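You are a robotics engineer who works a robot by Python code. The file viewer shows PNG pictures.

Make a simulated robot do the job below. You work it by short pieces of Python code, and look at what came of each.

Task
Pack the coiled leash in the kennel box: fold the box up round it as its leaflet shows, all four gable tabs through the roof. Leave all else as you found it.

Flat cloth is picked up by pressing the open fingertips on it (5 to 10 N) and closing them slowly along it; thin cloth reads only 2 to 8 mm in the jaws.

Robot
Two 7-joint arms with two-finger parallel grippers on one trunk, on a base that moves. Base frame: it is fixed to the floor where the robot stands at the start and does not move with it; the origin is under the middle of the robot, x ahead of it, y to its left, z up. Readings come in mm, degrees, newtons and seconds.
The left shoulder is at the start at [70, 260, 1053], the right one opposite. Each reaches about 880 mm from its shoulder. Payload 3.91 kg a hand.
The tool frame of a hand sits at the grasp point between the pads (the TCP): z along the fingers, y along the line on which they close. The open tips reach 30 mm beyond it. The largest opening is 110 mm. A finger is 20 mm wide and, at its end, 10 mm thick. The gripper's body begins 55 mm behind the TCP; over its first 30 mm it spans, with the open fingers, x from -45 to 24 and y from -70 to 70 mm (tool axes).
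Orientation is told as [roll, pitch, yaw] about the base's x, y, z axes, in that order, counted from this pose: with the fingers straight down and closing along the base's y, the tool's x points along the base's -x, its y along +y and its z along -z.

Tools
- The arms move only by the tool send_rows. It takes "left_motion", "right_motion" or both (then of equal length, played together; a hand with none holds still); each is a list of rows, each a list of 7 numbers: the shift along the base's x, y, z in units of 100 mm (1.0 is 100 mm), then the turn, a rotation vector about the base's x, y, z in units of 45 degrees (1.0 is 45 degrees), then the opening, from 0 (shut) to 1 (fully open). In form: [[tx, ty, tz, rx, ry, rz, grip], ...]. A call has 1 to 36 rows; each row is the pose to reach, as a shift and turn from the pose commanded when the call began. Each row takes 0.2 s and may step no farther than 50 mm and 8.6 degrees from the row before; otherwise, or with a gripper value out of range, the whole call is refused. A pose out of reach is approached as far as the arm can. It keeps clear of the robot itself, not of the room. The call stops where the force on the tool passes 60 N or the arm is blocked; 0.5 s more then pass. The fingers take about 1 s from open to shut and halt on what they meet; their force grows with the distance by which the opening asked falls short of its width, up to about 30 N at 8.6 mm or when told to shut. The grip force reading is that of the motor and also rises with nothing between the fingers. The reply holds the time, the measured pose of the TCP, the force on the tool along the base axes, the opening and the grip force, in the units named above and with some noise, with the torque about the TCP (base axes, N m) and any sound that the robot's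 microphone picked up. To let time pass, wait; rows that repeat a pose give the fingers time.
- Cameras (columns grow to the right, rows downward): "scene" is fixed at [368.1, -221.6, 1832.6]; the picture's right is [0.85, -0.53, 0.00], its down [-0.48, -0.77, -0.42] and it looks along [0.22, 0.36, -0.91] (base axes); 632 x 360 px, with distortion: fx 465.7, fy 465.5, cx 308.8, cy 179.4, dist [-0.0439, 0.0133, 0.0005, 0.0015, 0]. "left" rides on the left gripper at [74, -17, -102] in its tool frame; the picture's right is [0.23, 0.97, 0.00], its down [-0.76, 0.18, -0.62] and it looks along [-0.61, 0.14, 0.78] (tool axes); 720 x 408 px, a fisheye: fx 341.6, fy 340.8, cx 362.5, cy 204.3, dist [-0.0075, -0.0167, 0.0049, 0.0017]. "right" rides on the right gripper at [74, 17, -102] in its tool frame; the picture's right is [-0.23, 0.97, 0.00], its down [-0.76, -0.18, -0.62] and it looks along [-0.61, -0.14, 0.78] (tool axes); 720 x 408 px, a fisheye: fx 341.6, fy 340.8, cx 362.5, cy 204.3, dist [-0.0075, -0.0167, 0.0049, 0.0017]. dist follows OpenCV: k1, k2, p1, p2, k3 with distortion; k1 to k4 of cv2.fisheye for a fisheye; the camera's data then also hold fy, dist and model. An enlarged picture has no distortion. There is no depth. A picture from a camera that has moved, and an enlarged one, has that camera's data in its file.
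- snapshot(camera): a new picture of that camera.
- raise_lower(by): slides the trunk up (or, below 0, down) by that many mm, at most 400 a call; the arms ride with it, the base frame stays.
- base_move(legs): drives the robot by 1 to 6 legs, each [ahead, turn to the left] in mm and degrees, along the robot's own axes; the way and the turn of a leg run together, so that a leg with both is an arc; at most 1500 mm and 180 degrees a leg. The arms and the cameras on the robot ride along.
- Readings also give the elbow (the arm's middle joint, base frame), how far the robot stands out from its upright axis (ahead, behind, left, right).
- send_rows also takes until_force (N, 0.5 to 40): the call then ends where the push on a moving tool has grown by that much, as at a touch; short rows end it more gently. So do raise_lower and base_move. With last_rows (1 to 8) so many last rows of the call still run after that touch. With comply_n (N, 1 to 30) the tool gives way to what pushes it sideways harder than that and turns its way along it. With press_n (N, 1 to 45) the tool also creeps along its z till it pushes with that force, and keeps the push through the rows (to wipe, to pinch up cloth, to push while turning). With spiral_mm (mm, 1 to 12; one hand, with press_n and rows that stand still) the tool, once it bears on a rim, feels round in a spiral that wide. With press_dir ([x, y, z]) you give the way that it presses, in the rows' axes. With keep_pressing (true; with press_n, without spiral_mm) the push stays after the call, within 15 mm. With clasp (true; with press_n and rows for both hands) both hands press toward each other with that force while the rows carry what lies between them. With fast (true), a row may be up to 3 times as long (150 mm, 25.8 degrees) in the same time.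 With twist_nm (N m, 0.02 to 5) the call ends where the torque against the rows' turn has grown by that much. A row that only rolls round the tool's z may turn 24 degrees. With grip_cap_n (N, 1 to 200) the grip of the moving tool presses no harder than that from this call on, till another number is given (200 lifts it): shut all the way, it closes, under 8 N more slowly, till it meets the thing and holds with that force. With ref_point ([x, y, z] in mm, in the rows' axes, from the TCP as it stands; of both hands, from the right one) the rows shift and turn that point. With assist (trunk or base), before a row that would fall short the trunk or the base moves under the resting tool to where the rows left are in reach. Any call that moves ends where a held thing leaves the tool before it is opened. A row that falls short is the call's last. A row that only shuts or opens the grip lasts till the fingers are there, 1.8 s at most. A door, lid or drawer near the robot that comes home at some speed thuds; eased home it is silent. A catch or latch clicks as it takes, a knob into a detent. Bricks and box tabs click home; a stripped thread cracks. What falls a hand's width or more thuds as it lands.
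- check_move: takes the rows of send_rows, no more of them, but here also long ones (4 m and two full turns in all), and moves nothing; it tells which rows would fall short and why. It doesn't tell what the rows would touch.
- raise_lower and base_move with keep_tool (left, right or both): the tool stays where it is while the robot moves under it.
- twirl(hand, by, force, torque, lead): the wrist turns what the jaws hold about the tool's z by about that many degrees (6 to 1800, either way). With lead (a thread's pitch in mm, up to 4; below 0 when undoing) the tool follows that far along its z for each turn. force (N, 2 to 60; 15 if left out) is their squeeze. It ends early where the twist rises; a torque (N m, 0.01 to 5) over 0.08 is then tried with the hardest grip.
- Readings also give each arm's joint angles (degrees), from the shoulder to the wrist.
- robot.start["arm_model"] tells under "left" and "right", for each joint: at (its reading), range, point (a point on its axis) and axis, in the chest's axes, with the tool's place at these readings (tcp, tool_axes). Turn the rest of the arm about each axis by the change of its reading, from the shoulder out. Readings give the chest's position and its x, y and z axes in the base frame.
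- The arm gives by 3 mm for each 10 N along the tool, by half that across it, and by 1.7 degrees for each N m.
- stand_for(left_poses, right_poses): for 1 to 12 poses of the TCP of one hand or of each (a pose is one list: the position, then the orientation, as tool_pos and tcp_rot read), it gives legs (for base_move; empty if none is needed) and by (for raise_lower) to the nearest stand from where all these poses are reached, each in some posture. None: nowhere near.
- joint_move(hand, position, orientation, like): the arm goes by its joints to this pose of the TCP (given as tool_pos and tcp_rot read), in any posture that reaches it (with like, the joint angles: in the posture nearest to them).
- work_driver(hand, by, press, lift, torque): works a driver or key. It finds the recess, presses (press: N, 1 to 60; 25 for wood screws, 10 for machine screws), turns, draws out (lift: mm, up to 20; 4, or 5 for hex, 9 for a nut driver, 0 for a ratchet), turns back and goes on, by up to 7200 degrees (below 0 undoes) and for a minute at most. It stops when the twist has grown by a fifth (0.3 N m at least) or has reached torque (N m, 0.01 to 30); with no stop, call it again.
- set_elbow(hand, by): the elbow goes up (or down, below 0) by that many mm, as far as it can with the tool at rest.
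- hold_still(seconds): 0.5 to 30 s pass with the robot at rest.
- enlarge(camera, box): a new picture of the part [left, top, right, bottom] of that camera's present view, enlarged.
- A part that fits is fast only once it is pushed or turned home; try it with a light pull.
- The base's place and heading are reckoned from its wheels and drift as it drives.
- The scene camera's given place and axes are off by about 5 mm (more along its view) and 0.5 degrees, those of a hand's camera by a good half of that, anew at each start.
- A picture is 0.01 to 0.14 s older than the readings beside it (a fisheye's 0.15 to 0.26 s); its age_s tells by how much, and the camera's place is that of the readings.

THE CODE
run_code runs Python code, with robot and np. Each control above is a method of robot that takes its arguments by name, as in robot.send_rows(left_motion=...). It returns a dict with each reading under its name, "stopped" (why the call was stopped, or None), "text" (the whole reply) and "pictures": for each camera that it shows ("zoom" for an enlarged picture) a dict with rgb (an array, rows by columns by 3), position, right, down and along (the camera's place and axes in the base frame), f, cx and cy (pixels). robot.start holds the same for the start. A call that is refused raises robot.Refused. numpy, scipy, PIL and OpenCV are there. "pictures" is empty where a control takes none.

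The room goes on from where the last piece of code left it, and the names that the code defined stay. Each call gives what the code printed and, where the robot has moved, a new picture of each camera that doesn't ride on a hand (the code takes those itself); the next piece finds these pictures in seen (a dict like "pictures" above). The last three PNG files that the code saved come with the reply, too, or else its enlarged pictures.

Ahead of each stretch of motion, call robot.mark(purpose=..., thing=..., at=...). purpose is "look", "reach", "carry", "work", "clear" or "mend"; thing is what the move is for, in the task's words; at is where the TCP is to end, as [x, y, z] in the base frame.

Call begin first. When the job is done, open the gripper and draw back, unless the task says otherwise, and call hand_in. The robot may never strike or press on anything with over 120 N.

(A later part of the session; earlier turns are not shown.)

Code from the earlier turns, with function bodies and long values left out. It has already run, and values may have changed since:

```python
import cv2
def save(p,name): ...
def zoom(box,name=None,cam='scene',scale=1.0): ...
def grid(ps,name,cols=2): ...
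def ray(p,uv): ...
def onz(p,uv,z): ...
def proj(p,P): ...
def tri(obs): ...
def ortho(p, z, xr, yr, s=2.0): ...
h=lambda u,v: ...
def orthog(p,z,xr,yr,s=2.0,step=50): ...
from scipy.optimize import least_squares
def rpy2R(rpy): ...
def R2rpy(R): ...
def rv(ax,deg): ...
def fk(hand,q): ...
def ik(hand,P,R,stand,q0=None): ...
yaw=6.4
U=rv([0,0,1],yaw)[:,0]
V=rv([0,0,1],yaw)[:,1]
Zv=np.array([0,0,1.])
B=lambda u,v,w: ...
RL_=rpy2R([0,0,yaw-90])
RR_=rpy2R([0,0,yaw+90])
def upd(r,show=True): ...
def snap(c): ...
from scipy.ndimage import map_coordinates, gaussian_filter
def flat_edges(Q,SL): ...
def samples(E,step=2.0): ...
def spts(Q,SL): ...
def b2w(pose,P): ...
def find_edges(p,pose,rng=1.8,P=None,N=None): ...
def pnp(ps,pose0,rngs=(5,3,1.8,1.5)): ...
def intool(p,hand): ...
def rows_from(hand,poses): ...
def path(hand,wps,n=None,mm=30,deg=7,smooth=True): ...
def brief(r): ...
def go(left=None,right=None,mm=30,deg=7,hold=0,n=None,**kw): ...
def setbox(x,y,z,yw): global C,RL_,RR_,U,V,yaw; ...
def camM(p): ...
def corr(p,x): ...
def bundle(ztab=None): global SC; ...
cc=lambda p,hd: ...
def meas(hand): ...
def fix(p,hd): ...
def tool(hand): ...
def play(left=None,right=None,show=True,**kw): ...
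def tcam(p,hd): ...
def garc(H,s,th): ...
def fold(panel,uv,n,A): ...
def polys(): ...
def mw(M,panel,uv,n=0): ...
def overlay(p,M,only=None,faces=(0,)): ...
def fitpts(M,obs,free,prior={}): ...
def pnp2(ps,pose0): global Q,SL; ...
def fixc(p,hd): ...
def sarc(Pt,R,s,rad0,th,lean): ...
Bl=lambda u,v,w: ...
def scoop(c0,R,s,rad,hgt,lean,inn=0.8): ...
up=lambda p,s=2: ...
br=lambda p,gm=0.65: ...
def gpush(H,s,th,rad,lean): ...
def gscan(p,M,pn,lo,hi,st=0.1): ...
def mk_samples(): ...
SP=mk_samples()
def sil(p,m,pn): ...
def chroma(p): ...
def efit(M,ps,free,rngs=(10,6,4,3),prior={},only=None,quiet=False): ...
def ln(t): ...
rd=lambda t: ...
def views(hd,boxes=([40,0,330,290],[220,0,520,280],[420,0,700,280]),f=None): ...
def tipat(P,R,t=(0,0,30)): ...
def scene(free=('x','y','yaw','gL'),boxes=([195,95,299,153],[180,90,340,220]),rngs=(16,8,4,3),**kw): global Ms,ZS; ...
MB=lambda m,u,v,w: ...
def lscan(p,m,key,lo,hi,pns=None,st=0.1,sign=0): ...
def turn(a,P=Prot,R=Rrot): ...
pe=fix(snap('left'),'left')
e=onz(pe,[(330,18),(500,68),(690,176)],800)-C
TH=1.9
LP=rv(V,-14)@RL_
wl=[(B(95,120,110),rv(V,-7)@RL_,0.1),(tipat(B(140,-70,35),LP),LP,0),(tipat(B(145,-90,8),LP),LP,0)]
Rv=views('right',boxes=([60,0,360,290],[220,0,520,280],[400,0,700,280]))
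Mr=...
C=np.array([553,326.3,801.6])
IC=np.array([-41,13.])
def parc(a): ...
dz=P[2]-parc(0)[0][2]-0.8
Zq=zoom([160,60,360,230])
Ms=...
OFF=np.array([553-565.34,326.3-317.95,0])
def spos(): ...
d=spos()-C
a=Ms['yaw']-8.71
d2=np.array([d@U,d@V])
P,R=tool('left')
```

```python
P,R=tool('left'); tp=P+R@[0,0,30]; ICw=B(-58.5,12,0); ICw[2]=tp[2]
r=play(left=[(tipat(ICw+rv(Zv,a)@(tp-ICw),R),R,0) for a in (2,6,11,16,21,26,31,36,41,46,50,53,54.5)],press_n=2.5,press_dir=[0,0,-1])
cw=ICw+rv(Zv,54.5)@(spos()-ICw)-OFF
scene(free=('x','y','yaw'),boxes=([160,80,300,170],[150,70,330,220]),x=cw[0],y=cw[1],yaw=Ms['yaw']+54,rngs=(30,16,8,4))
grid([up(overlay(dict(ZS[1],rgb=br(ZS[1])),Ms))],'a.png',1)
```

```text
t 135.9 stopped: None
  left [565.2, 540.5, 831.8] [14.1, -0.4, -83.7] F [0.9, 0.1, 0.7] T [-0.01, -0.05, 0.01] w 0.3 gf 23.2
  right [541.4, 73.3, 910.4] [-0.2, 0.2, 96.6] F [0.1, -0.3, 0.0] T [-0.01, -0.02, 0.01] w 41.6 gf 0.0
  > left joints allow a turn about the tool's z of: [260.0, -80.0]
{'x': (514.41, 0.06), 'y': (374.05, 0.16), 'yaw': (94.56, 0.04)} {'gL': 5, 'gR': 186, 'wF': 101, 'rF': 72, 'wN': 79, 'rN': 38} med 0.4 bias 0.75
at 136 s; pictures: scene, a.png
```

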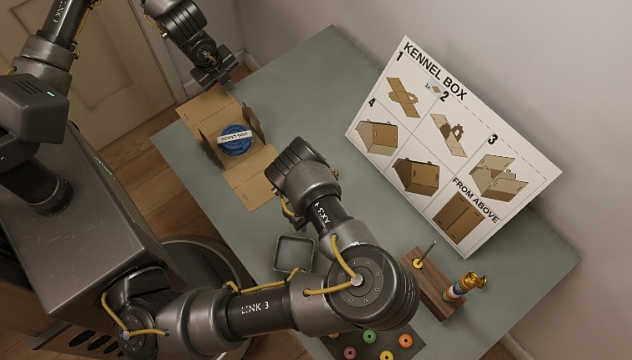

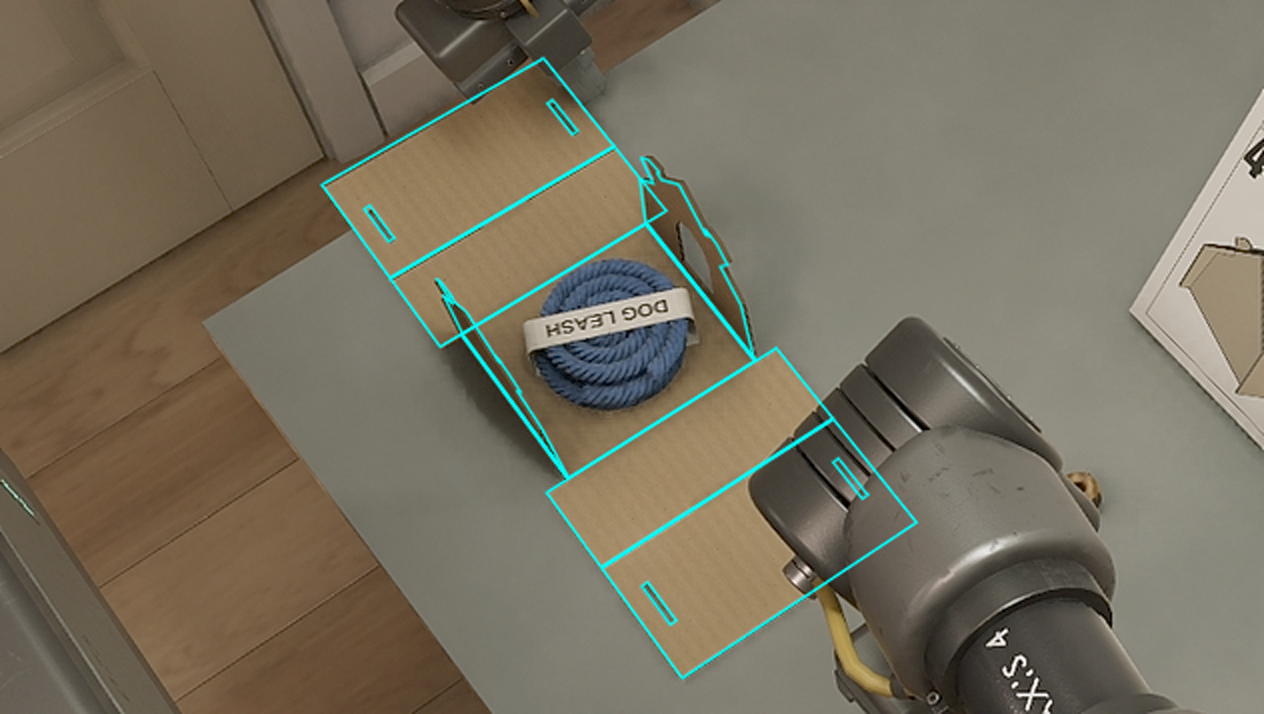

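```python
setbox(*spos(),Ms['yaw']-90-0.2)
SB=([178,95,282,170],[160,75,310,215])
scene(free=('x','y','yaw','gL','gR','rF'),boxes=SB,rngs=(8,4,3))
robot.mark(purpose='work',thing='kennel box: back gable (set upright)',at=list(B(-40.5,0,118)))
P,R=tool('left'); g=40/110
r=go(left=[(P+[3,0,25],R,0.1),(B(0,60,140),RL_,g),(B(-51,5,145),RL_,g),(B(-50,0,118),RL_,g)],right=[(B(0,-204,75),RR_,g)],mm=28,show=False)
r=go(left=[(B(-40,0,118),RL_,g)],mm=5,hold=2)
scene(free=('x','y','yaw','gL','gR'),boxes=SB,rngs=(12,6,3),gL=90)
Lv=views('left',boxes=([60,0,360,290],[220,0,520,280],[400,0,700,280]),f=fixc)
Ml=efit(dict(Ms,x=C[0],y=C[1],z=801.6,yaw=yaw+90),Lv,['x','y','z','yaw','rx','ry','gL','gR'],rngs=(20,10,5,3))
grid([overlay(dict(p,rgb=br(p)),Ml) for p in Lv[1:]]+[overlay(dict(ZS[0],rgb=br(ZS[0])),Ms)],'a.png')
```

```text
{'x': (514.11, 0.06), 'y': (373.53, 0.14), 'yaw': (94.54, 0.04), 'gL': (85.97, 10.11), 'gR': (88.5, 0.08), 'rF': (3.14, 1.09)} {'gR': 190, 'wF': 98, 'rF': 66, 'wN': 75, 'gL': 4, 'rN': 36} med 0.21 bias 0.44
t 139.5 stopped: None
  left [464.9, 380.6, 917.4] [-0.1, 0.2, -86.0] F [0.9, 0.6, 0.5] T [0.0, -0.02, -0.02] w 39.9 gf 0.1
  right [518.5, 176.6, 876.2] [-0.2, 0.1, 94.6] F [0.1, 0.1, 0.3] T [-0.03, -0.02, 0.04] w 41.6 gf 0.1
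  > left_mean force: [0.51, -0.23, -0.5]
  > right_mean force: [-0.02, 0.26, -0.06]
  > left joints allow a turn about the tool's z of: [280.0, -50.0]
{'x': (513.82, 0.1), 'y': (373.58, 0.14), 'yaw': (94.5, 0.07), 'gL': (83.18, 0.11), 'gR': (88.43, 0.14)} {'gL': 82, 'gR': 77, 'wF': 56, 'rF': 34, 'wN': 29, 'rN': 37} med 0.25 bias 0.38
{'x': (500.19, 0.1), 'y': (381.32, 0.09), 'z': (804.4, 0.4), 'yaw': (95.11, 0.04), 'rx': (0.59, 0.43), 'ry': (-0.33, 0.12), 'gL': (90.03, 0.41), 'gR': (88.55, 0.43)} {'gL': 42, 'wF': 68, 'rN': 34, 'gR': 183, 'wN': 26, 'rF': 44} med 0.46 bias -0.19
at 140 s; pictures: scene, a.png
```

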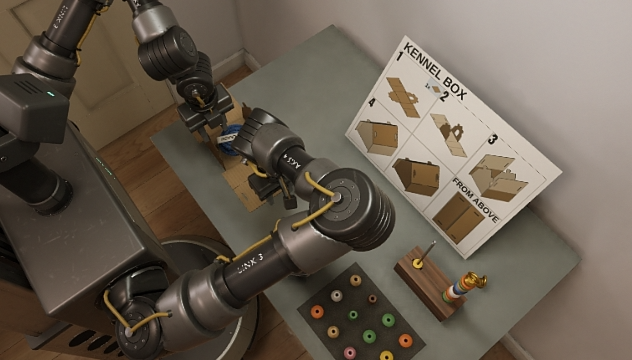

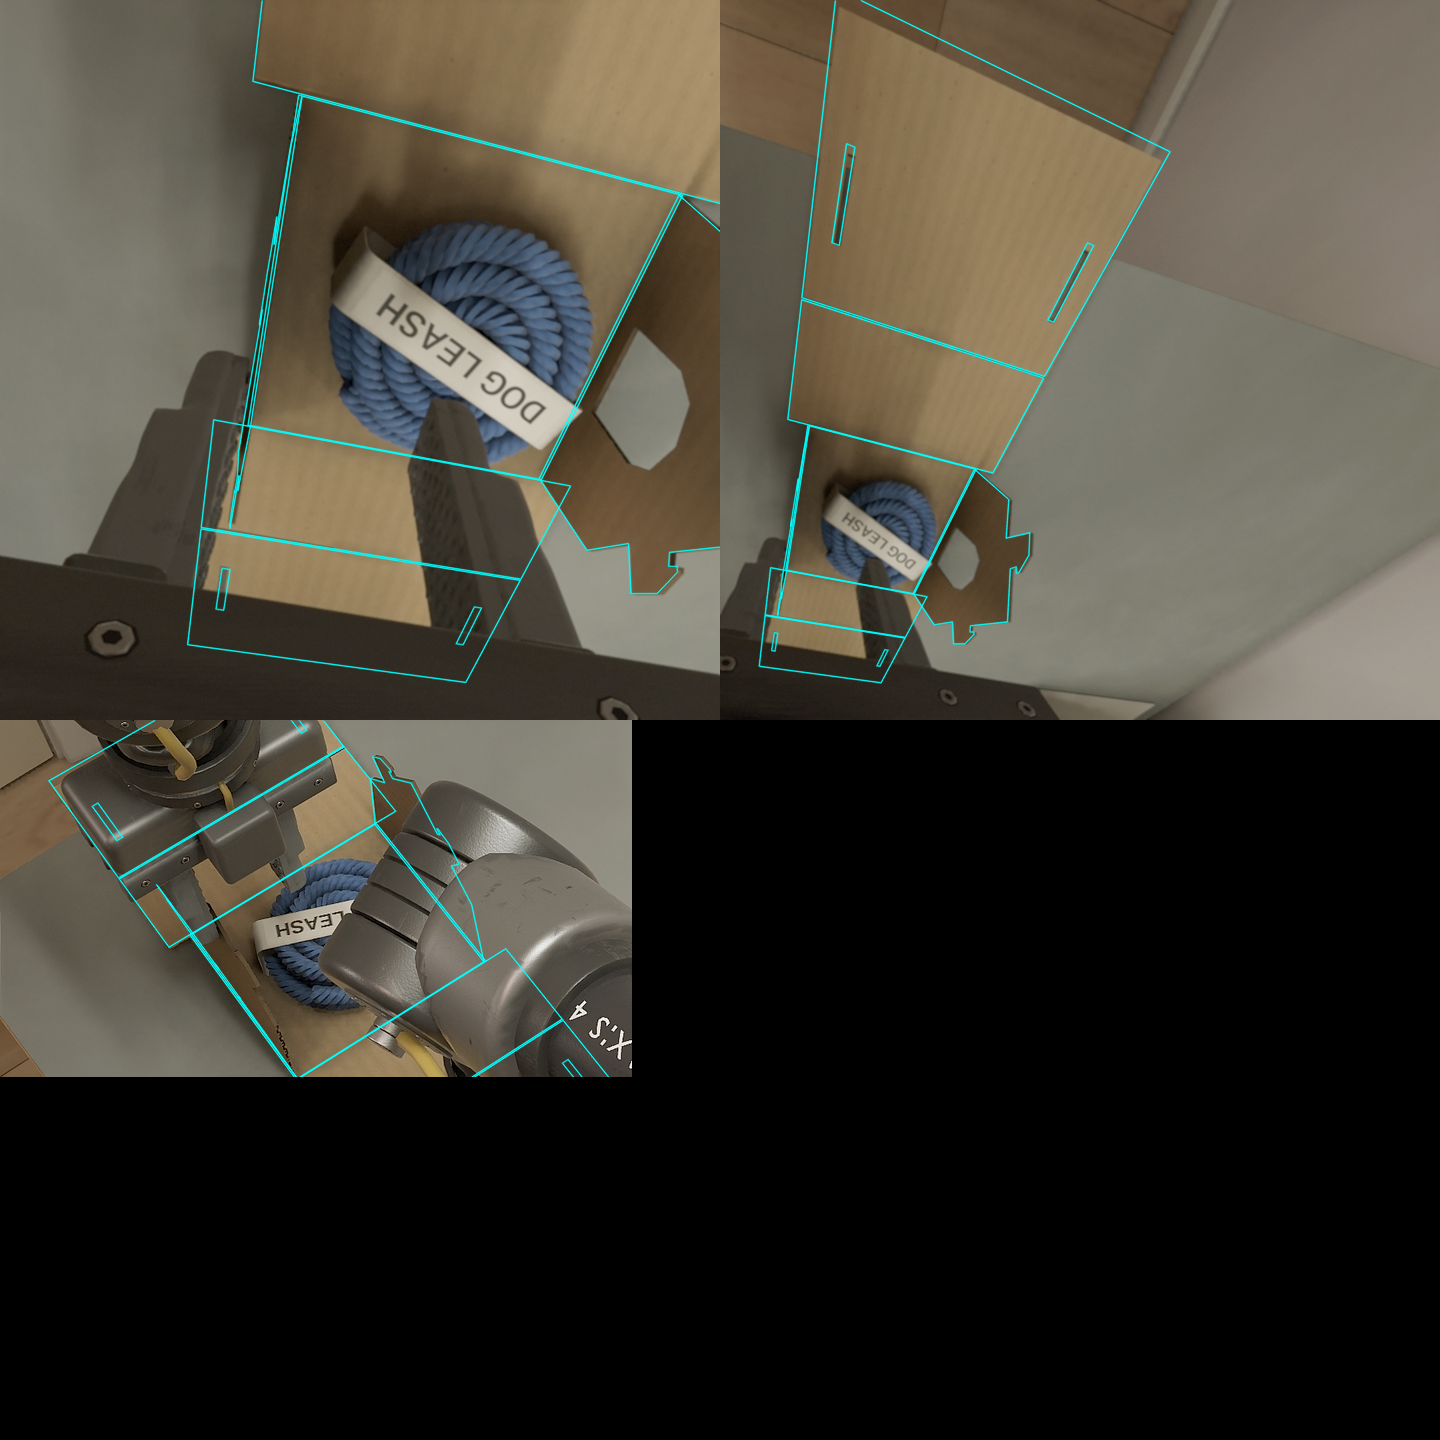

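```python
Ms['rF']=0; Ml['rF']=0; Ms['gL']=90
FL=['wF','wN','rF','rN']; P6=['x','y','z','yaw','rx','ry']
Ml=efit(dict(Ml,z=802),Lv,P6,rngs=(20,10,5,3),only=FL)
Ml=efit(Ml,Lv,['gR'],only=['gR'],rngs=(10,5,3))
Lg=fixc(zoom([270,25,370,215],cam='left'),'left'); Lh=fixc(zoom([430,70,590,240],cam='left'),'left')
grid([br(Lg),overlay(dict(Lg,rgb=br(Lg)),dict(Ml,gL=92),only=['gL'],faces=(0,-TH)),overlay(dict(Lh,rgb=br(Lh)),Ml,only=['gR'],faces=(0,-TH))],'a.png',3)
print(lscan(Lg,Ml,'gL',87,96),lscan(ZS[0],Ms,'gL',87,96))
```

```text
{'x': (502.76, 0.2), 'y': (379.59, 0.18), 'z': (801.22, 0.47), 'yaw': (96.44, 0.07), 'rx': (0.75, 0.58), 'ry': (-3.15, 0.15)} {'wF': 64, 'rF': 47, 'wN': 51, 'rN': 11} med 0.36 bias 0.25
{'gR': (87.59, 0.08)} {'gR': 134} med 0.79 bias 0.56
89.49999999999986 91.59999999999974
at 140 s; pictures: none, as the robot has not moved
```

```python
from matplotlib.path import Path as MPath
```

```text
Traceback (most recent call last):
  File "code54", line 2, in <module>
    from matplotlib.path import Path as MPath
ModuleNotFoundError: No module named 'matplotlib'
at 140 s; pictures: none, as the robot has not moved
```

```python
def cardmask(p,m):
    H,W=np.asarray(p['rgb']).shape[:2]; mk=np.zeros((H,W),'uint8'); lay={}
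    for pn,P in polys():
        hole=pn[0]=='r' and np.ptp(P[:,1])<10
        Wd=mw(m,pn,P,-TH/2)
        if ((Wd-p['position'])@p['along']).min()<2: continue
        l=lay.setdefault(pn,np.zeros((H,W),'uint8')); cv2.fillPoly(l,[proj(p,Wd).clip(-30000,30000).round().astype('int32')],0 if hole else 1)
    for l in lay.values(): mk|=l
    return mk
def efit(M,ps,free,rngs=(10,6,4,3),prior={},only=None,quiet=False):
    F=[chroma(p) for p in ps]; m=dict(M); pns=[k_ for k_ in SP if not only or k_ in only]
    pr={k_:(prior.get(k_,10)) for k_ in free}
    for rg in rngs:
        ts=np.linspace(-rg-2,rg+2,int(8*(rg+2))+1); obs=[]
        for p,(f,bl) in zip(ps,F):
            mk=cardmask(p,m)
            for pn in pns:
                e,n,ok=sil(p,m,pn); q=e[:,None]+ts[None,:,None]*n[:,None]
                ok&=(q.min((1,2))>1)&(q[...,0].max(1)<f.shape[1]-2)&(q[...,1].max(1)<f.shape[0]-2)
                for d in(3,5): o=e+d*n; ok&=map_coordinates(mk,[o[:,1],o[:,0]],order=0,mode='nearest')==0
                if not ok.any(): continue
                G=map_coordinates(f,[q[...,1],q[...,0]],order=1,mode='nearest'); I=[];T=[]
                for i in np.where(ok)[0]:
                    gq=G[i]; c=np.where((gq[:-1]>0.14)&(gq[1:]<=0.14))[0]; c=[j for j in c if 8<=j<len(ts)-9 and gq[j-8]>0.17 and gq[j+8]<0.11]
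                    if not c: continue
                    j=min(c,key=lambda j:abs(ts[j])); I.append(i); T.append(q[i,j]+(q[i,j+1]-q[i,j])*(gq[j]-0.14)/(gq[j]-gq[j+1]))
                if I: obs.append((p,pn,np.array(I),np.array(T),n[I]))
        def res(x):
            mm_=dict(m); mm_.update(zip(free,x))
            return np.concatenate([((sil(p,mm_,pn)[0][I]-T)*n).sum(1)+x[-1] for p,pn,I,T,n in obs]+[[(mm_[k_]-M[k_])/s for k_,s in pr.items()],[x[-1]*2]])
        s=least_squares(res,[m[k_] for k_ in free]+[0],loss='cauchy',f_scale=rg/4,max_nfev=20); m.update(zip(free,map(float,s.x)))
    sd=np.sqrt(np.diag(np.linalg.pinv(s.jac.T@s.jac))); cnt={}
    for o in obs: cnt[o[1]]=cnt.get(o[1],0)+len(o[2])
    if not quiet: print({k_:(round(m[k_],2),round(float(d),2)) for k_,d in zip(free,sd)},cnt,'med',np.median(abs(s.fun)).round(2),'bias',s.x[-1].round(2))
    return m
P4=['x','y','z','yaw']
Ml=efit(dict(Ml,x=501,y=381.5,z=802,yaw=94.6,rx=0,ry=0,gL=91,gR=89),Lv+[Lh],P4+['gR'],rngs=(20,10,5,3))
efit(Ml,Lv+[Lh],P6+['gR'],rngs=(5,3))
print(lscan(Lg,Ml,'gL',87,96))
grid([br(Lg),overlay(dict(Lg,rgb=br(Lg)),Ml,only=['gL','wF','wN'],faces=(0,-TH)),overlay(dict(Lh,rgb=br(Lh)),Ml,only=['gR'],faces=(0,-TH)),overlay(Lv[2],Ml)],'a.png',2)
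```

```text
{'x': (501.06, 0.07), 'y': (381.34, 0.04), 'z': (803.71, 0.1), 'yaw': (94.72, 0.03), 'gR': (88.31, 0.05)} {'gL': 17, 'wN': 28, 'rN': 33, 'gR': 282, 'wF': 38, 'rF': 37} med 0.25 bias -0.54
{'x': (500.95, 0.08), 'y': (381.32, 0.04), 'z': (803.65, 0.16), 'yaw': (94.8, 0.04), 'rx': (-0.03, 0.1), 'ry': (-0.1, 0.05), 'gR': (88.19, 0.11)} {'gL': 15, 'wF': 69, 'wN': 28, 'rN': 28, 'gR': 282, 'rF': 48} med 0.32 bias -0.44
91.09999999999977
at 140 s; pictures: a.png
```

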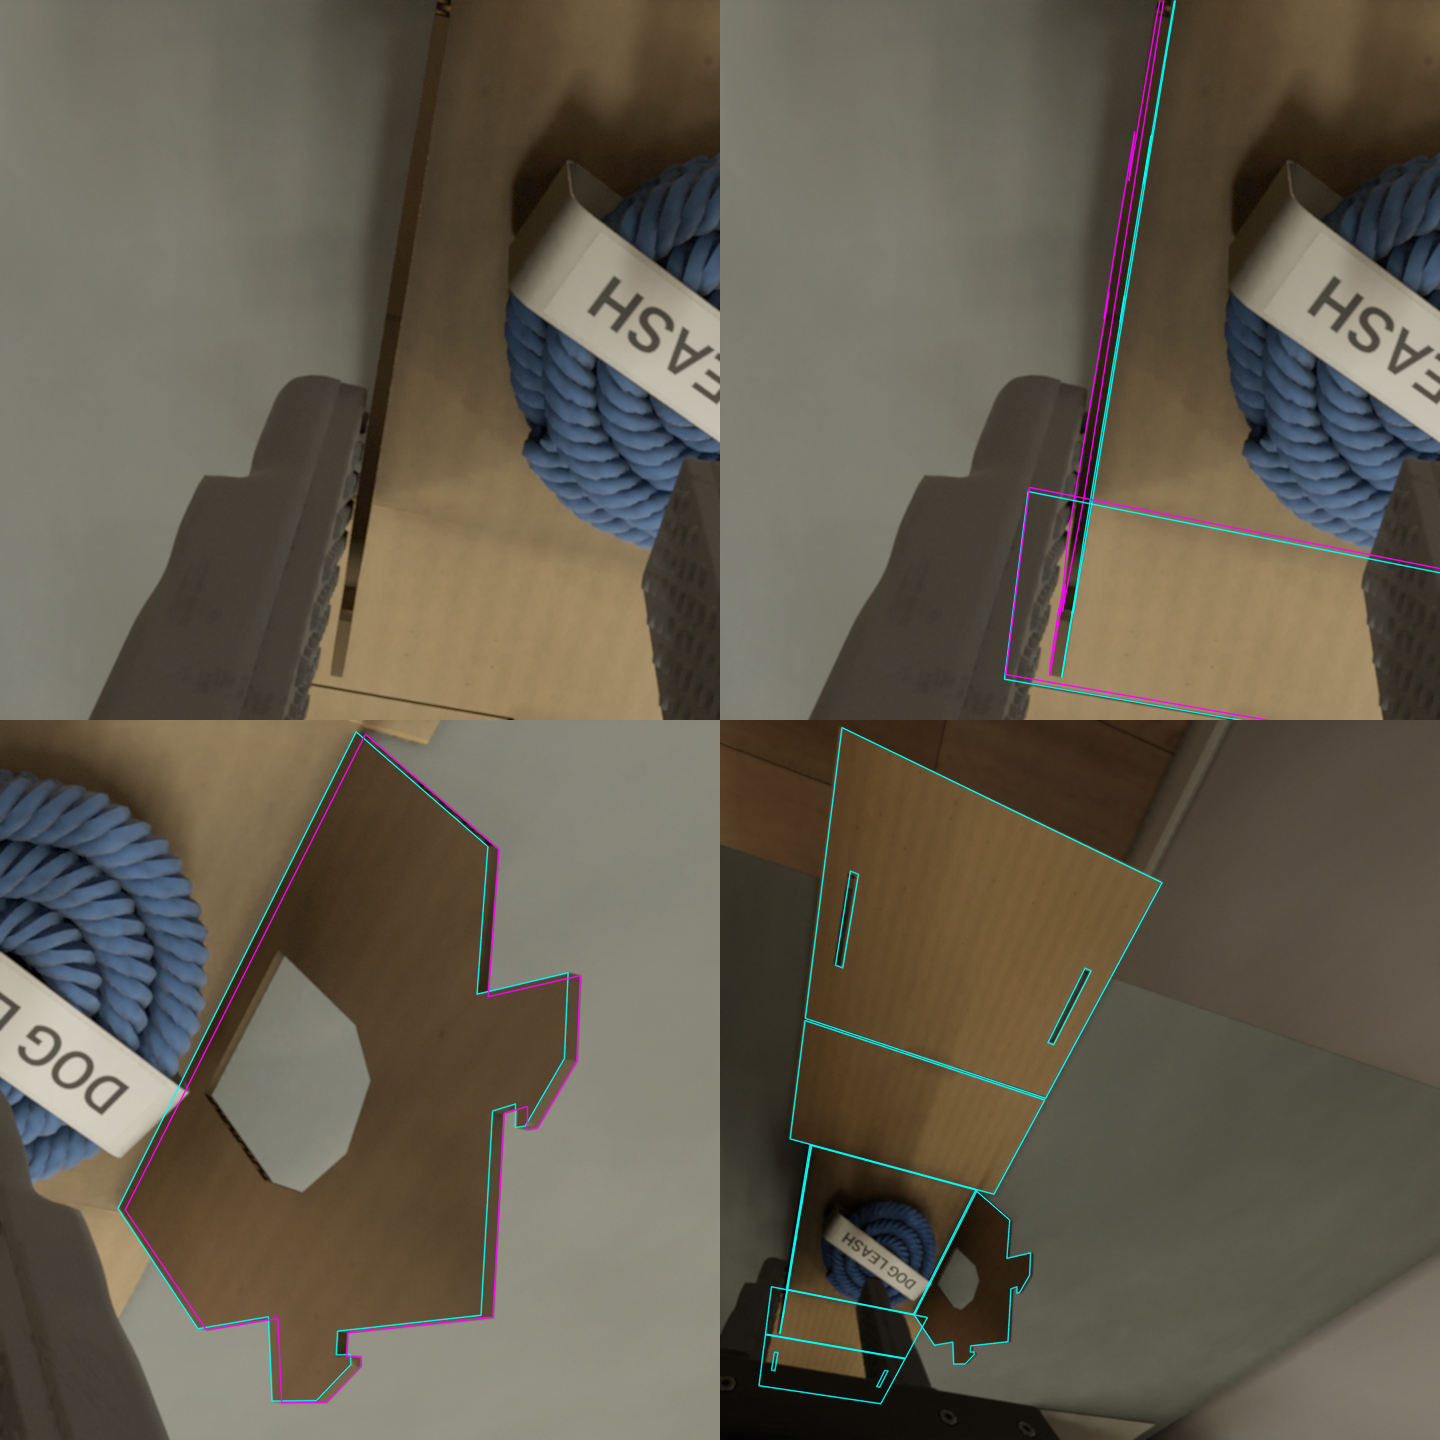

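```python
r=go(left=[(B(-48,0,118),RL_,g)],mm=5,hold=2,show=False)
LB=([60,0,360,290],[220,0,520,280],[400,0,700,280])
def lookL(extra=([270,25,370,215],[430,70,590,240]),free=P4,**kw):
    global Lv,Ml,Lx
    Lv=views('left',boxes=LB,f=fixc); Lx=views('left',boxes=extra,f=fixc); Ml=efit(dict(Ml,**kw),Lv+Lx,list(free),rngs=(20,10,5,3))
lookL(free=P4+['gR']); Ml['gL']=lscan(Lx[0],Ml,'gL',85,94); print(Ml['gL'])
grid([overlay(dict(Lx[0],rgb=br(Lx[0])),Ml,only=['gL','wF','wN'],faces=(0,-TH)),overlay(Lv[2],Ml)],'a.png',2)
```

```text
{'x': (500.28, 0.06), 'y': (382.48, 0.04), 'z': (803.1, 0.11), 'yaw': (94.69, 0.03), 'gR': (88.2, 0.05)} {'gL': 19, 'wF': 46, 'wN': 115, 'rN': 43, 'gR': 273, 'rF': 60} med 0.41 bias -0.35
91.09999999999965
at 141 s; pictures: scene, a.png
```

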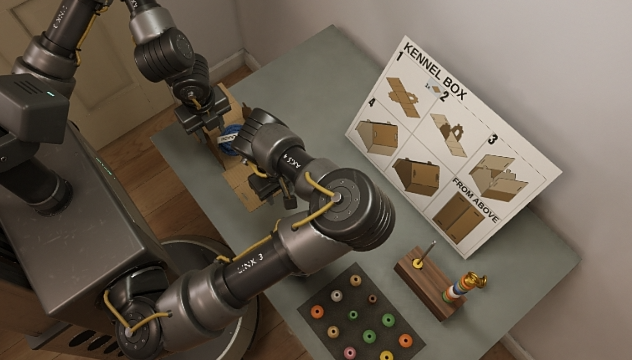

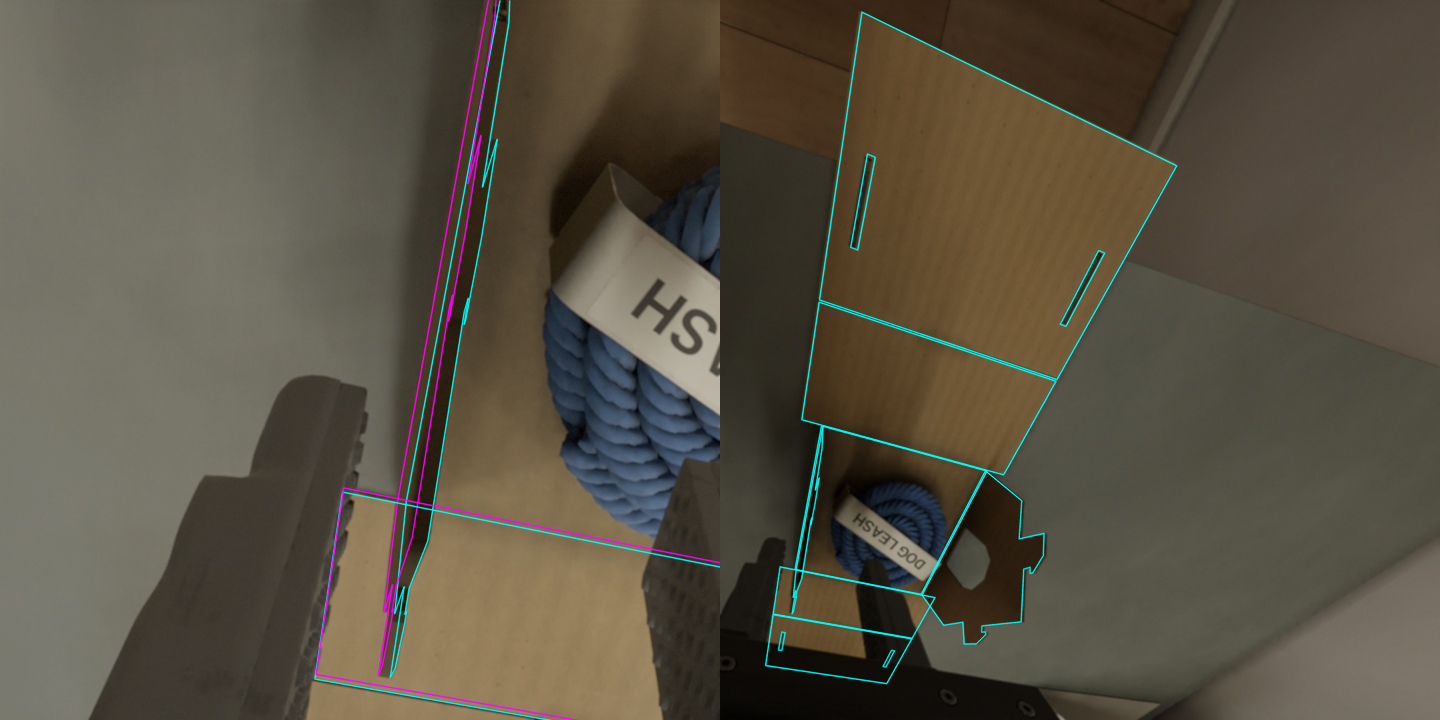

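```python
g=16/110
r=go(left=[(B(-66,0,118),RL_,g)],mm=6,hold=1,show=False); w=r['left_gripper_width']; print(w)
r=go(left=[(B(-60.2-w/2,0,118),RL_,g)],mm=2,hold=2,show=False)
lookL(extra=([320,25,420,215],[470,70,630,240]),free=P4+['gR'],gL=90.2); Ml['gL']=lscan(Lx[0],Ml,'gL',85,94); print(Ml['gL'])
scene(free=('x','y','yaw','gR'),boxes=SB,rngs=(8,4,3),gL=90); print(lscan(ZS[0],Ms,'gL',87,96))
grid([overlay(dict(Lx[0],rgb=br(Lx[0])),Ml,only=['gL','wF','wN'],faces=(0,-TH)),overlay(Lv[2],Ml)],'a.png',2)
```

```text
16.2
{'x': (500.31, 0.08), 'y': (383.44, 0.05), 'z': (803.44, 0.13), 'yaw': (94.69, 0.02), 'gR': (88.24, 0.06)} {'gL': 15, 'wN': 75, 'rN': 54, 'gR': 259, 'wF': 73, 'rF': 71} med 0.31 bias -0.49
89.79999999999973
{'x': (513.9, 0.1), 'y': (373.44, 0.17), 'yaw': (94.41, 0.06), 'gR': (88.32, 0.12)} {'gL': 9, 'gR': 70, 'wF': 27, 'rF': 23, 'wN': 29, 'rN': 36} med 0.17 bias 0.19
88.99999999999989
at 143 s; pictures: scene, a.png
```

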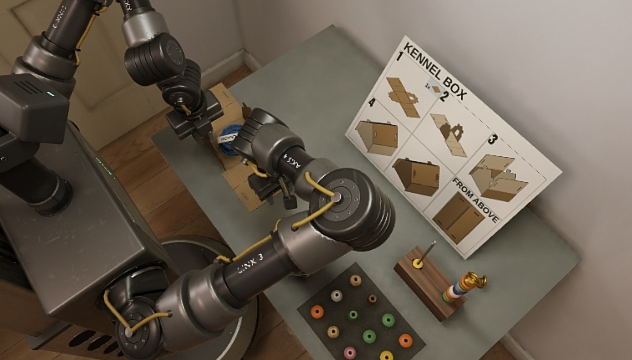

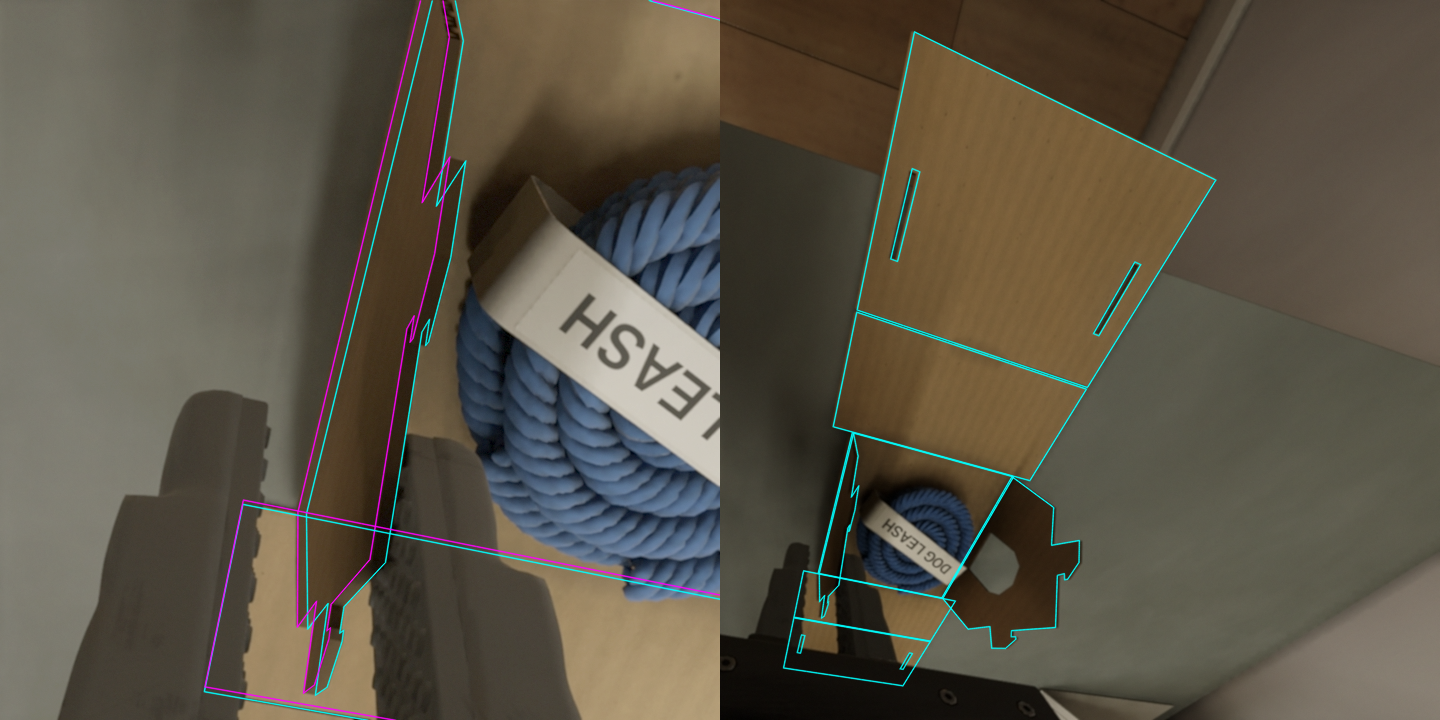

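```python
robot.mark(purpose='work',thing='kennel box: door gable (set upright)',at=list(B(51,0,118)))
r=go(left=[(B(-62,0,122),RL_,g),(B(-58,0,146),RL_,g),(B(58,0,146),RL_,g),(B(61,0,138),RL_,g),(B(58,0,118),RL_,g)],mm=16,show=False)
r=go(left=[(B(59.4-w/2,0,118),RL_,g)],mm=2.5,hold=2,show=False)
lookL(extra=([320,25,420,215],[130,0,290,200]),gR=90); Ml['gR']=lscan(Lx[0],Ml,'gR',85,94); print(Ml['gR'],lscan(Lx[1],Ml,'gL',85,94))
efit(Ml,Lv+Lx,P6+['gL','gR'],rngs=(5,3))
scene(free=('x','y','yaw','gR'),boxes=SB,rngs=(8,4,3),gR=90); print(lscan(ZS[0],Ms,'gL',87,96))
grid([overlay(dict(Lx[0],rgb=br(Lx[0])),Ml,only=['gR','wF','wN'],faces=(0,-TH)),overlay(Lv[0],Ml),up(overlay(dict(ZS[0],rgb=br(ZS[0])),Ms,only=['gL']))[:,200:920],up(br(ZS[0]))[:,200:920]],'a.png',2)
```

```text
{'x': (500.51, 0.02), 'y': (381.35, 0.04), 'z': (802.87, 0.06), 'yaw': (94.46, 0.02)} {'gL': 220, 'wF': 62, 'wN': 54, 'rN': 82, 'gR': 139, 'rF': 31} med 0.63 bias 0.63
89.89999999999972 89.79999999999973
{'x': (500.89, 0.06), 'y': (381.78, 0.1), 'z': (803.94, 0.16), 'yaw': (94.46, 0.03), 'rx': (0.06, 0.08), 'ry': (0.04, 0.06), 'gL': (90.04, 0.1), 'gR': (90.44, 0.09)} {'gL': 219, 'wF': 66, 'wN': 60, 'rN': 79, 'gR': 136, 'rF': 21} med 0.5 bias -0.03
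{'x': (514.01, 0.22), 'y': (374.0, 0.39), 'yaw': (94.61, 0.05), 'gR': (90.19, 0.29)} {'gR': 6, 'wF': 56, 'rF': 35, 'gL': 6, 'wN': 29, 'rN': 37} med 0.16 bias 0.74
89.99999999999983
at 147 s; pictures: scene, a.png
```

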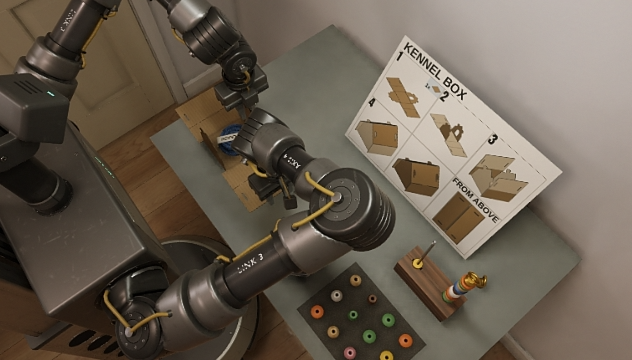

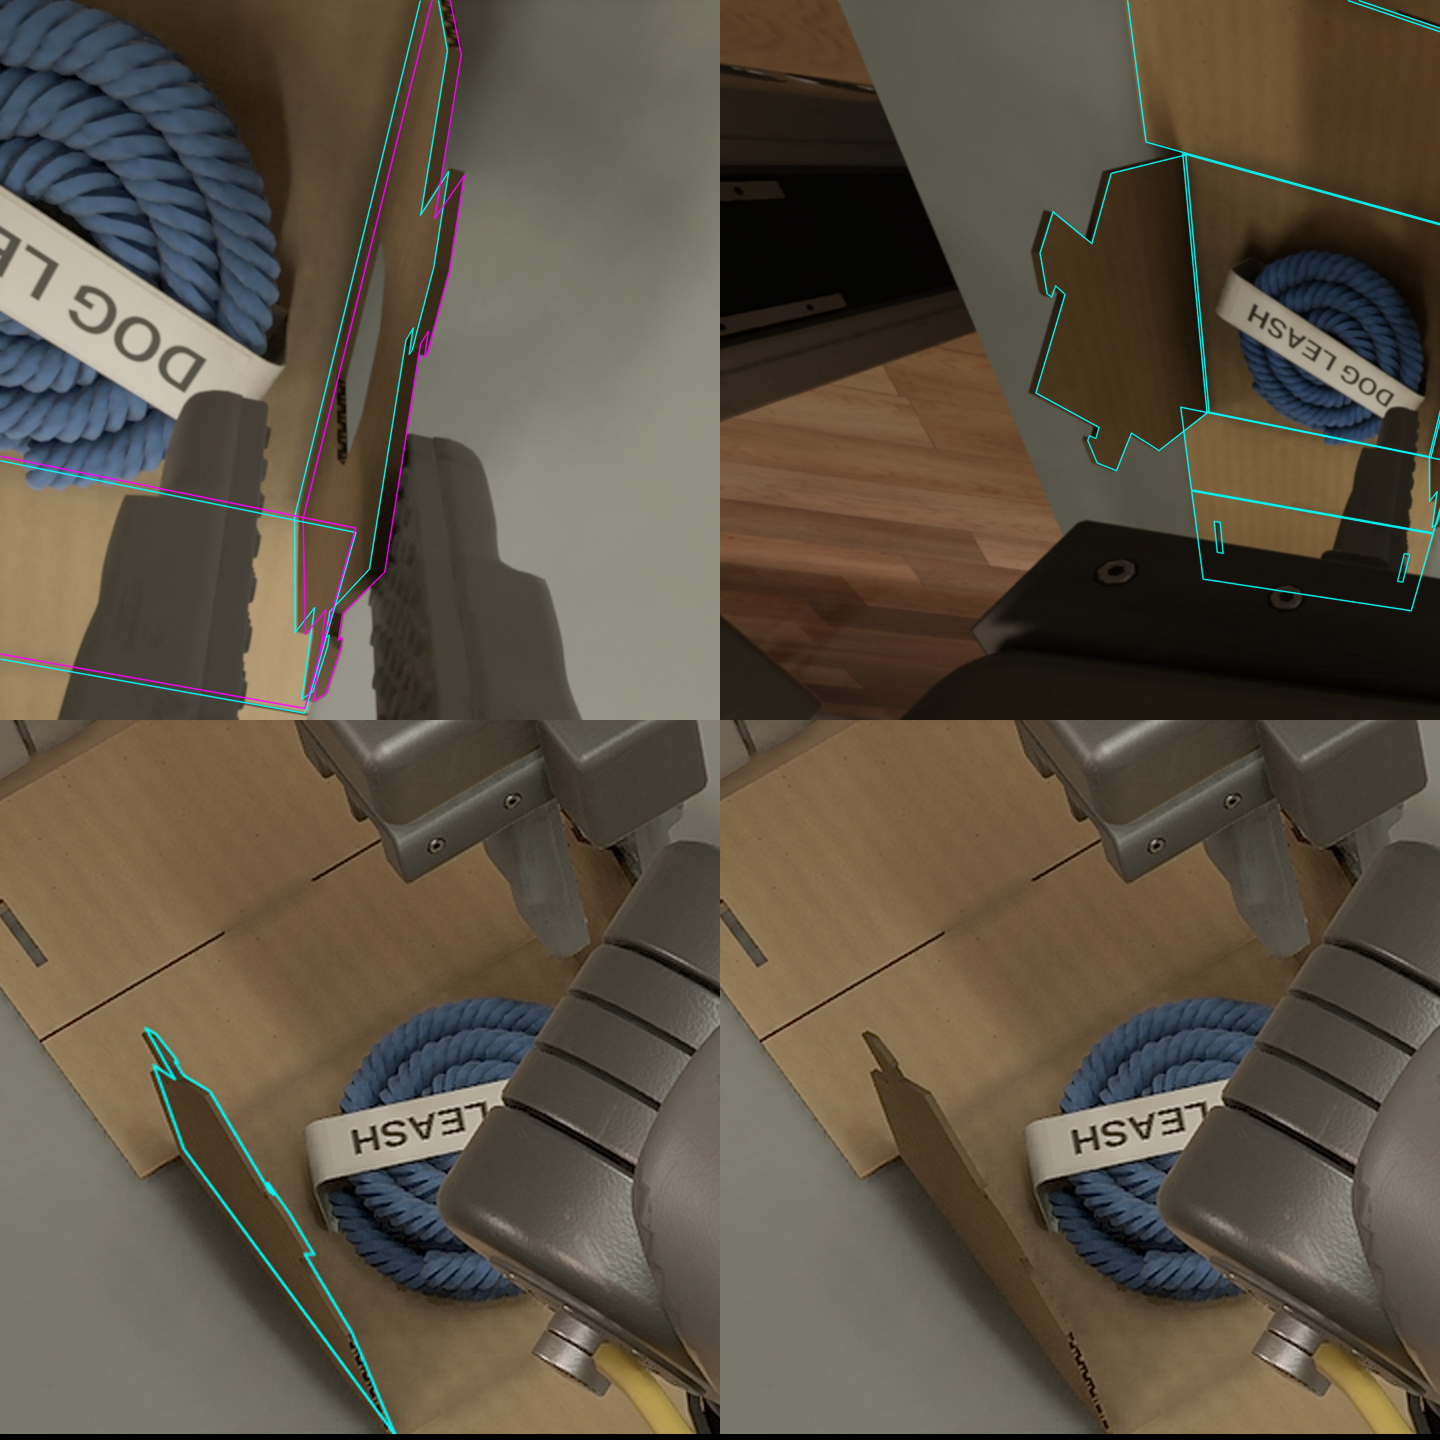

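```python
setbox(501,382,801.8,4.5); g=60/110
robot.mark(purpose='reach',thing='kennel box: side walls',at=list(B(0,-193,29)))
r=go(left=[(B(59,2,121),RL_,16/110),(B(58,12,146),RL_,16/110),(B(25,88,135),RL_,50/110),(B(0,93,70),RL_,g),(B(0,93,34),RL_,g)],right=[(B(0,-199,36),RR_,g)],mm=22,show=False)
P,R=tool('left'); r=play(left=[(P,R,g)]*4,press_n=12,press_dir=[0,0,-1],keep_pressing=True)
r=go(right=[(B(0,-199,23),RR_,None)],mm=2,until_force=2.5)
P,R=tool('right'); P=P-[0,0,0.5]
r=go(right=[(P+0.5*V,R,g),(P+14*V,R,g)],mm=1.5,until_force=4)
grid([snap('right'),snap('left'),zoom(SB[1])],'a.png')
```

```text
t 151.6 stopped: None
  left [495.3, 474.8, 832.9] [0.0, 0.0, -85.7] F [-0.5, 0.8, 11.1] T [0.04, 0.12, -0.03] w 59.9 gf 0.0
  right [517.6, 182.8, 836.1] [-0.2, 0.2, 95.0] F [0.7, 0.8, -0.4] T [0.04, 0.0, 0.01] w 60.6 gf 0.0
  > left_mean force: [0.46, 0.86, 7.71]
  > left_still pressing with: 12
  > right_mean force: [0.1, -0.07, 0.04]
  > left joints allow a turn about the tool's z of: [270.0, -70.0]
t 153.3 stopped: stopped in row 6 (right hand): the force on the tool changed by as much as was asked; the commanded pose now lies on the row's line, as far along as the tool got
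  left [495.3, 474.8, 832.9] [0.0, 0.1, -85.7] F [-1.6, 1.3, 11.2] T [0.0, 0.1, 0.02] w 59.9 gf 0.3
  right [517.0, 184.1, 830.1] [-0.1, 0.2, 94.9] F [0.1, -0.3, 0.2] T [0.03, -0.01, -0.03] w 60.6 gf 0.1
  > left_still pressing with: 12
  > right joints allow a turn about the tool's z of: [60.0, -280.0]
  > stopped in row 6 (right hand): the force on the tool changed by as much as was asked; the commanded pose now lies on the row's line, as far along as the tool got
t 154.3 stopped: stopped in row 2 (right hand): the force on the tool changed by as much as was asked; the commanded pose now lies on the row's line, as far along as the tool got
  left [495.3, 474.8, 832.9] [0.0, 0.1, -85.7] F [0.0, 1.6, 10.3] T [0.03, 0.09, -0.01] w 59.9 gf 0.0
  right [517.4, 184.2, 830.3] [-0.2, 0.2, 95.0] F [-0.6, 0.6, 0.6] T [-0.01, -0.03, 0.02] w 60.6 gf 0.1
  > left_still pressing with: 12
  > right joints allow a turn about the tool's z of: [60.0, -280.0]
  > stopped in row 2 (right hand): the force on the tool changed by as much as was asked; the commanded pose now lies on the row's line, as far along as the tool got
at 154 s; pictures: scene, a.png
```

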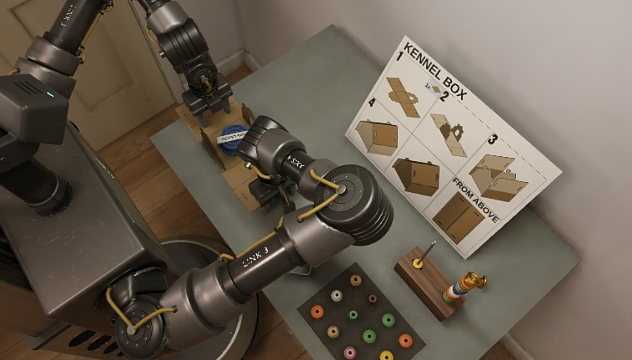

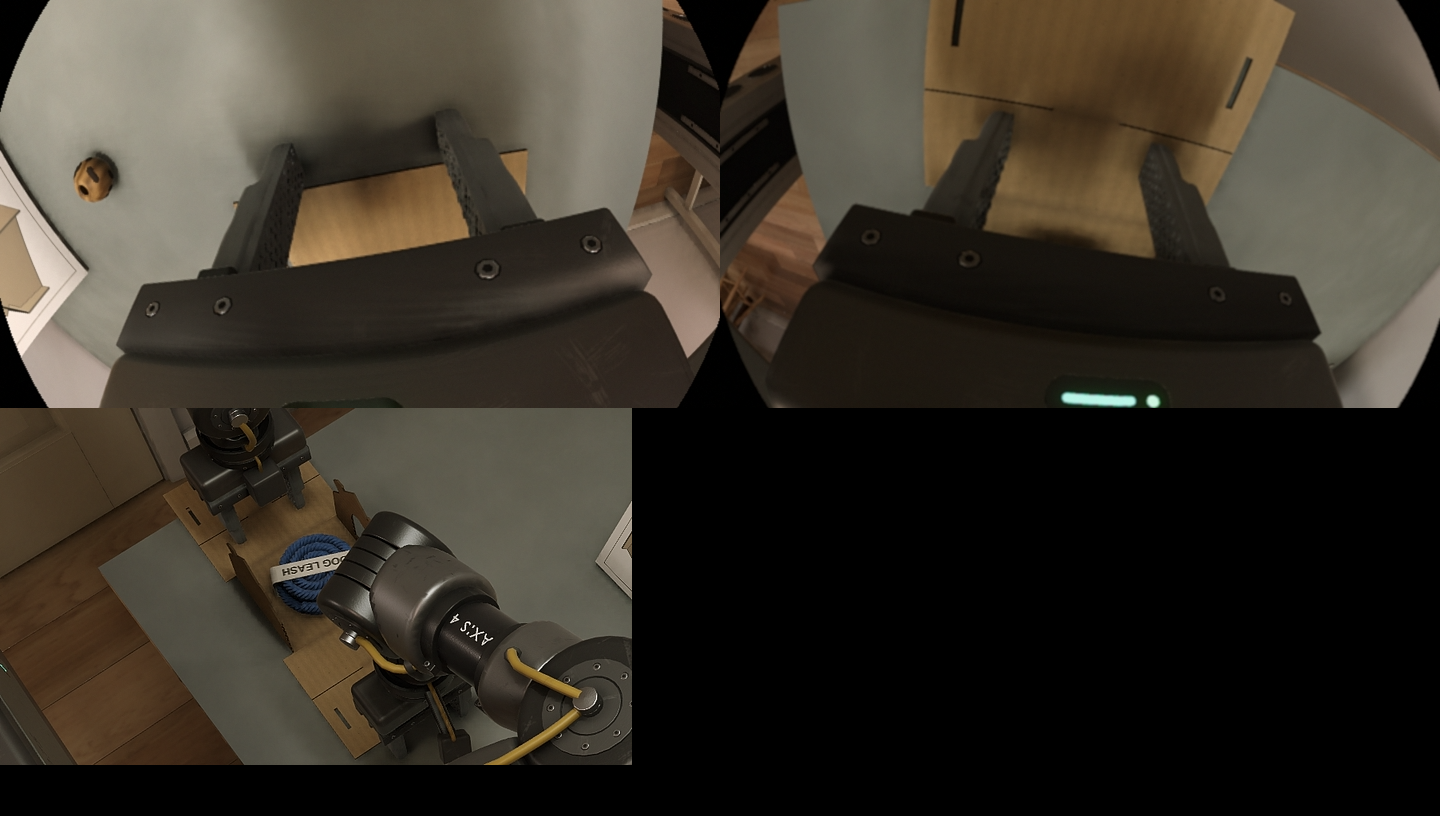

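```python
def gap():
    p=zoom([290,130,460,230],cam='right'); q=tcam(p,'right'); xs=np.arange(0,-30,-0.1); uv=proj(q,[[x,0,28.1] for x in xs]); f=map_coordinates(np.asarray(p['rgb'])[...,0].astype(float)-np.asarray(p['rgb'])[...,2],[uv[:,1],uv[:,0]],order=1)
    return -xs[np.argmax(f>25)]-10
d=gap(); print('gap',d)
P,R=tool('right'); r=go(right=[(P+(d+4)*V,R,g)],mm=1.5,until_force=4); d=gap(); print('gap',d)
if -2<d<1.2:
    P,R=tool('right'); c0=P+R@[-10,0,30]
    robot.mark(purpose='work',thing='kennel box: right wall and roof half',at=list(scoop(c0,R,-1,75,10.6,32)[0]))
    ps=[(*scoop(c0,R,-1,75,-1.2,0,0.4),g)]*2+[(*scoop(c0,R,-1,75,20*np.sin(np.radians(l))-dd,l,1.0),g) for l,dd in((8,1),(16,.7),(24,.3),(32,-1),(32,-1))]
    r=play(right=ps,press_n=5,press_dir=list(V))
grid([snap('right'),snap('left'),zoom(SB[1])],'a.png')
```

```text
gap 5.300000000000001
t 155.6 stopped: stopped in row 4 (right hand): the force on the tool changed by as much as was asked; the commanded pose now lies on the row's line, as far along as the tool got
  left [495.3, 474.8, 832.9] [0.0, 0.1, -85.7] F [-0.6, 1.0, 10.2] T [0.0, 0.12, -0.04] w 59.9 gf 0.0
  right [517.2, 184.6, 830.2] [-0.2, 0.2, 95.0] F [0.1, 0.0, 0.7] T [0.02, 0.01, -0.02] w 60.6 gf 0.1
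  > left_still pressing with: 12
  > right joints allow a turn about the tool's z of: [60.0, -280.0]
  > stopped in row 4 (right hand): the force on the tool changed by as much as was asked; the commanded pose now lies on the row's line, as far along as the tool got
gap 5.100000000000001
at 156 s; pictures: scene, a.png
```

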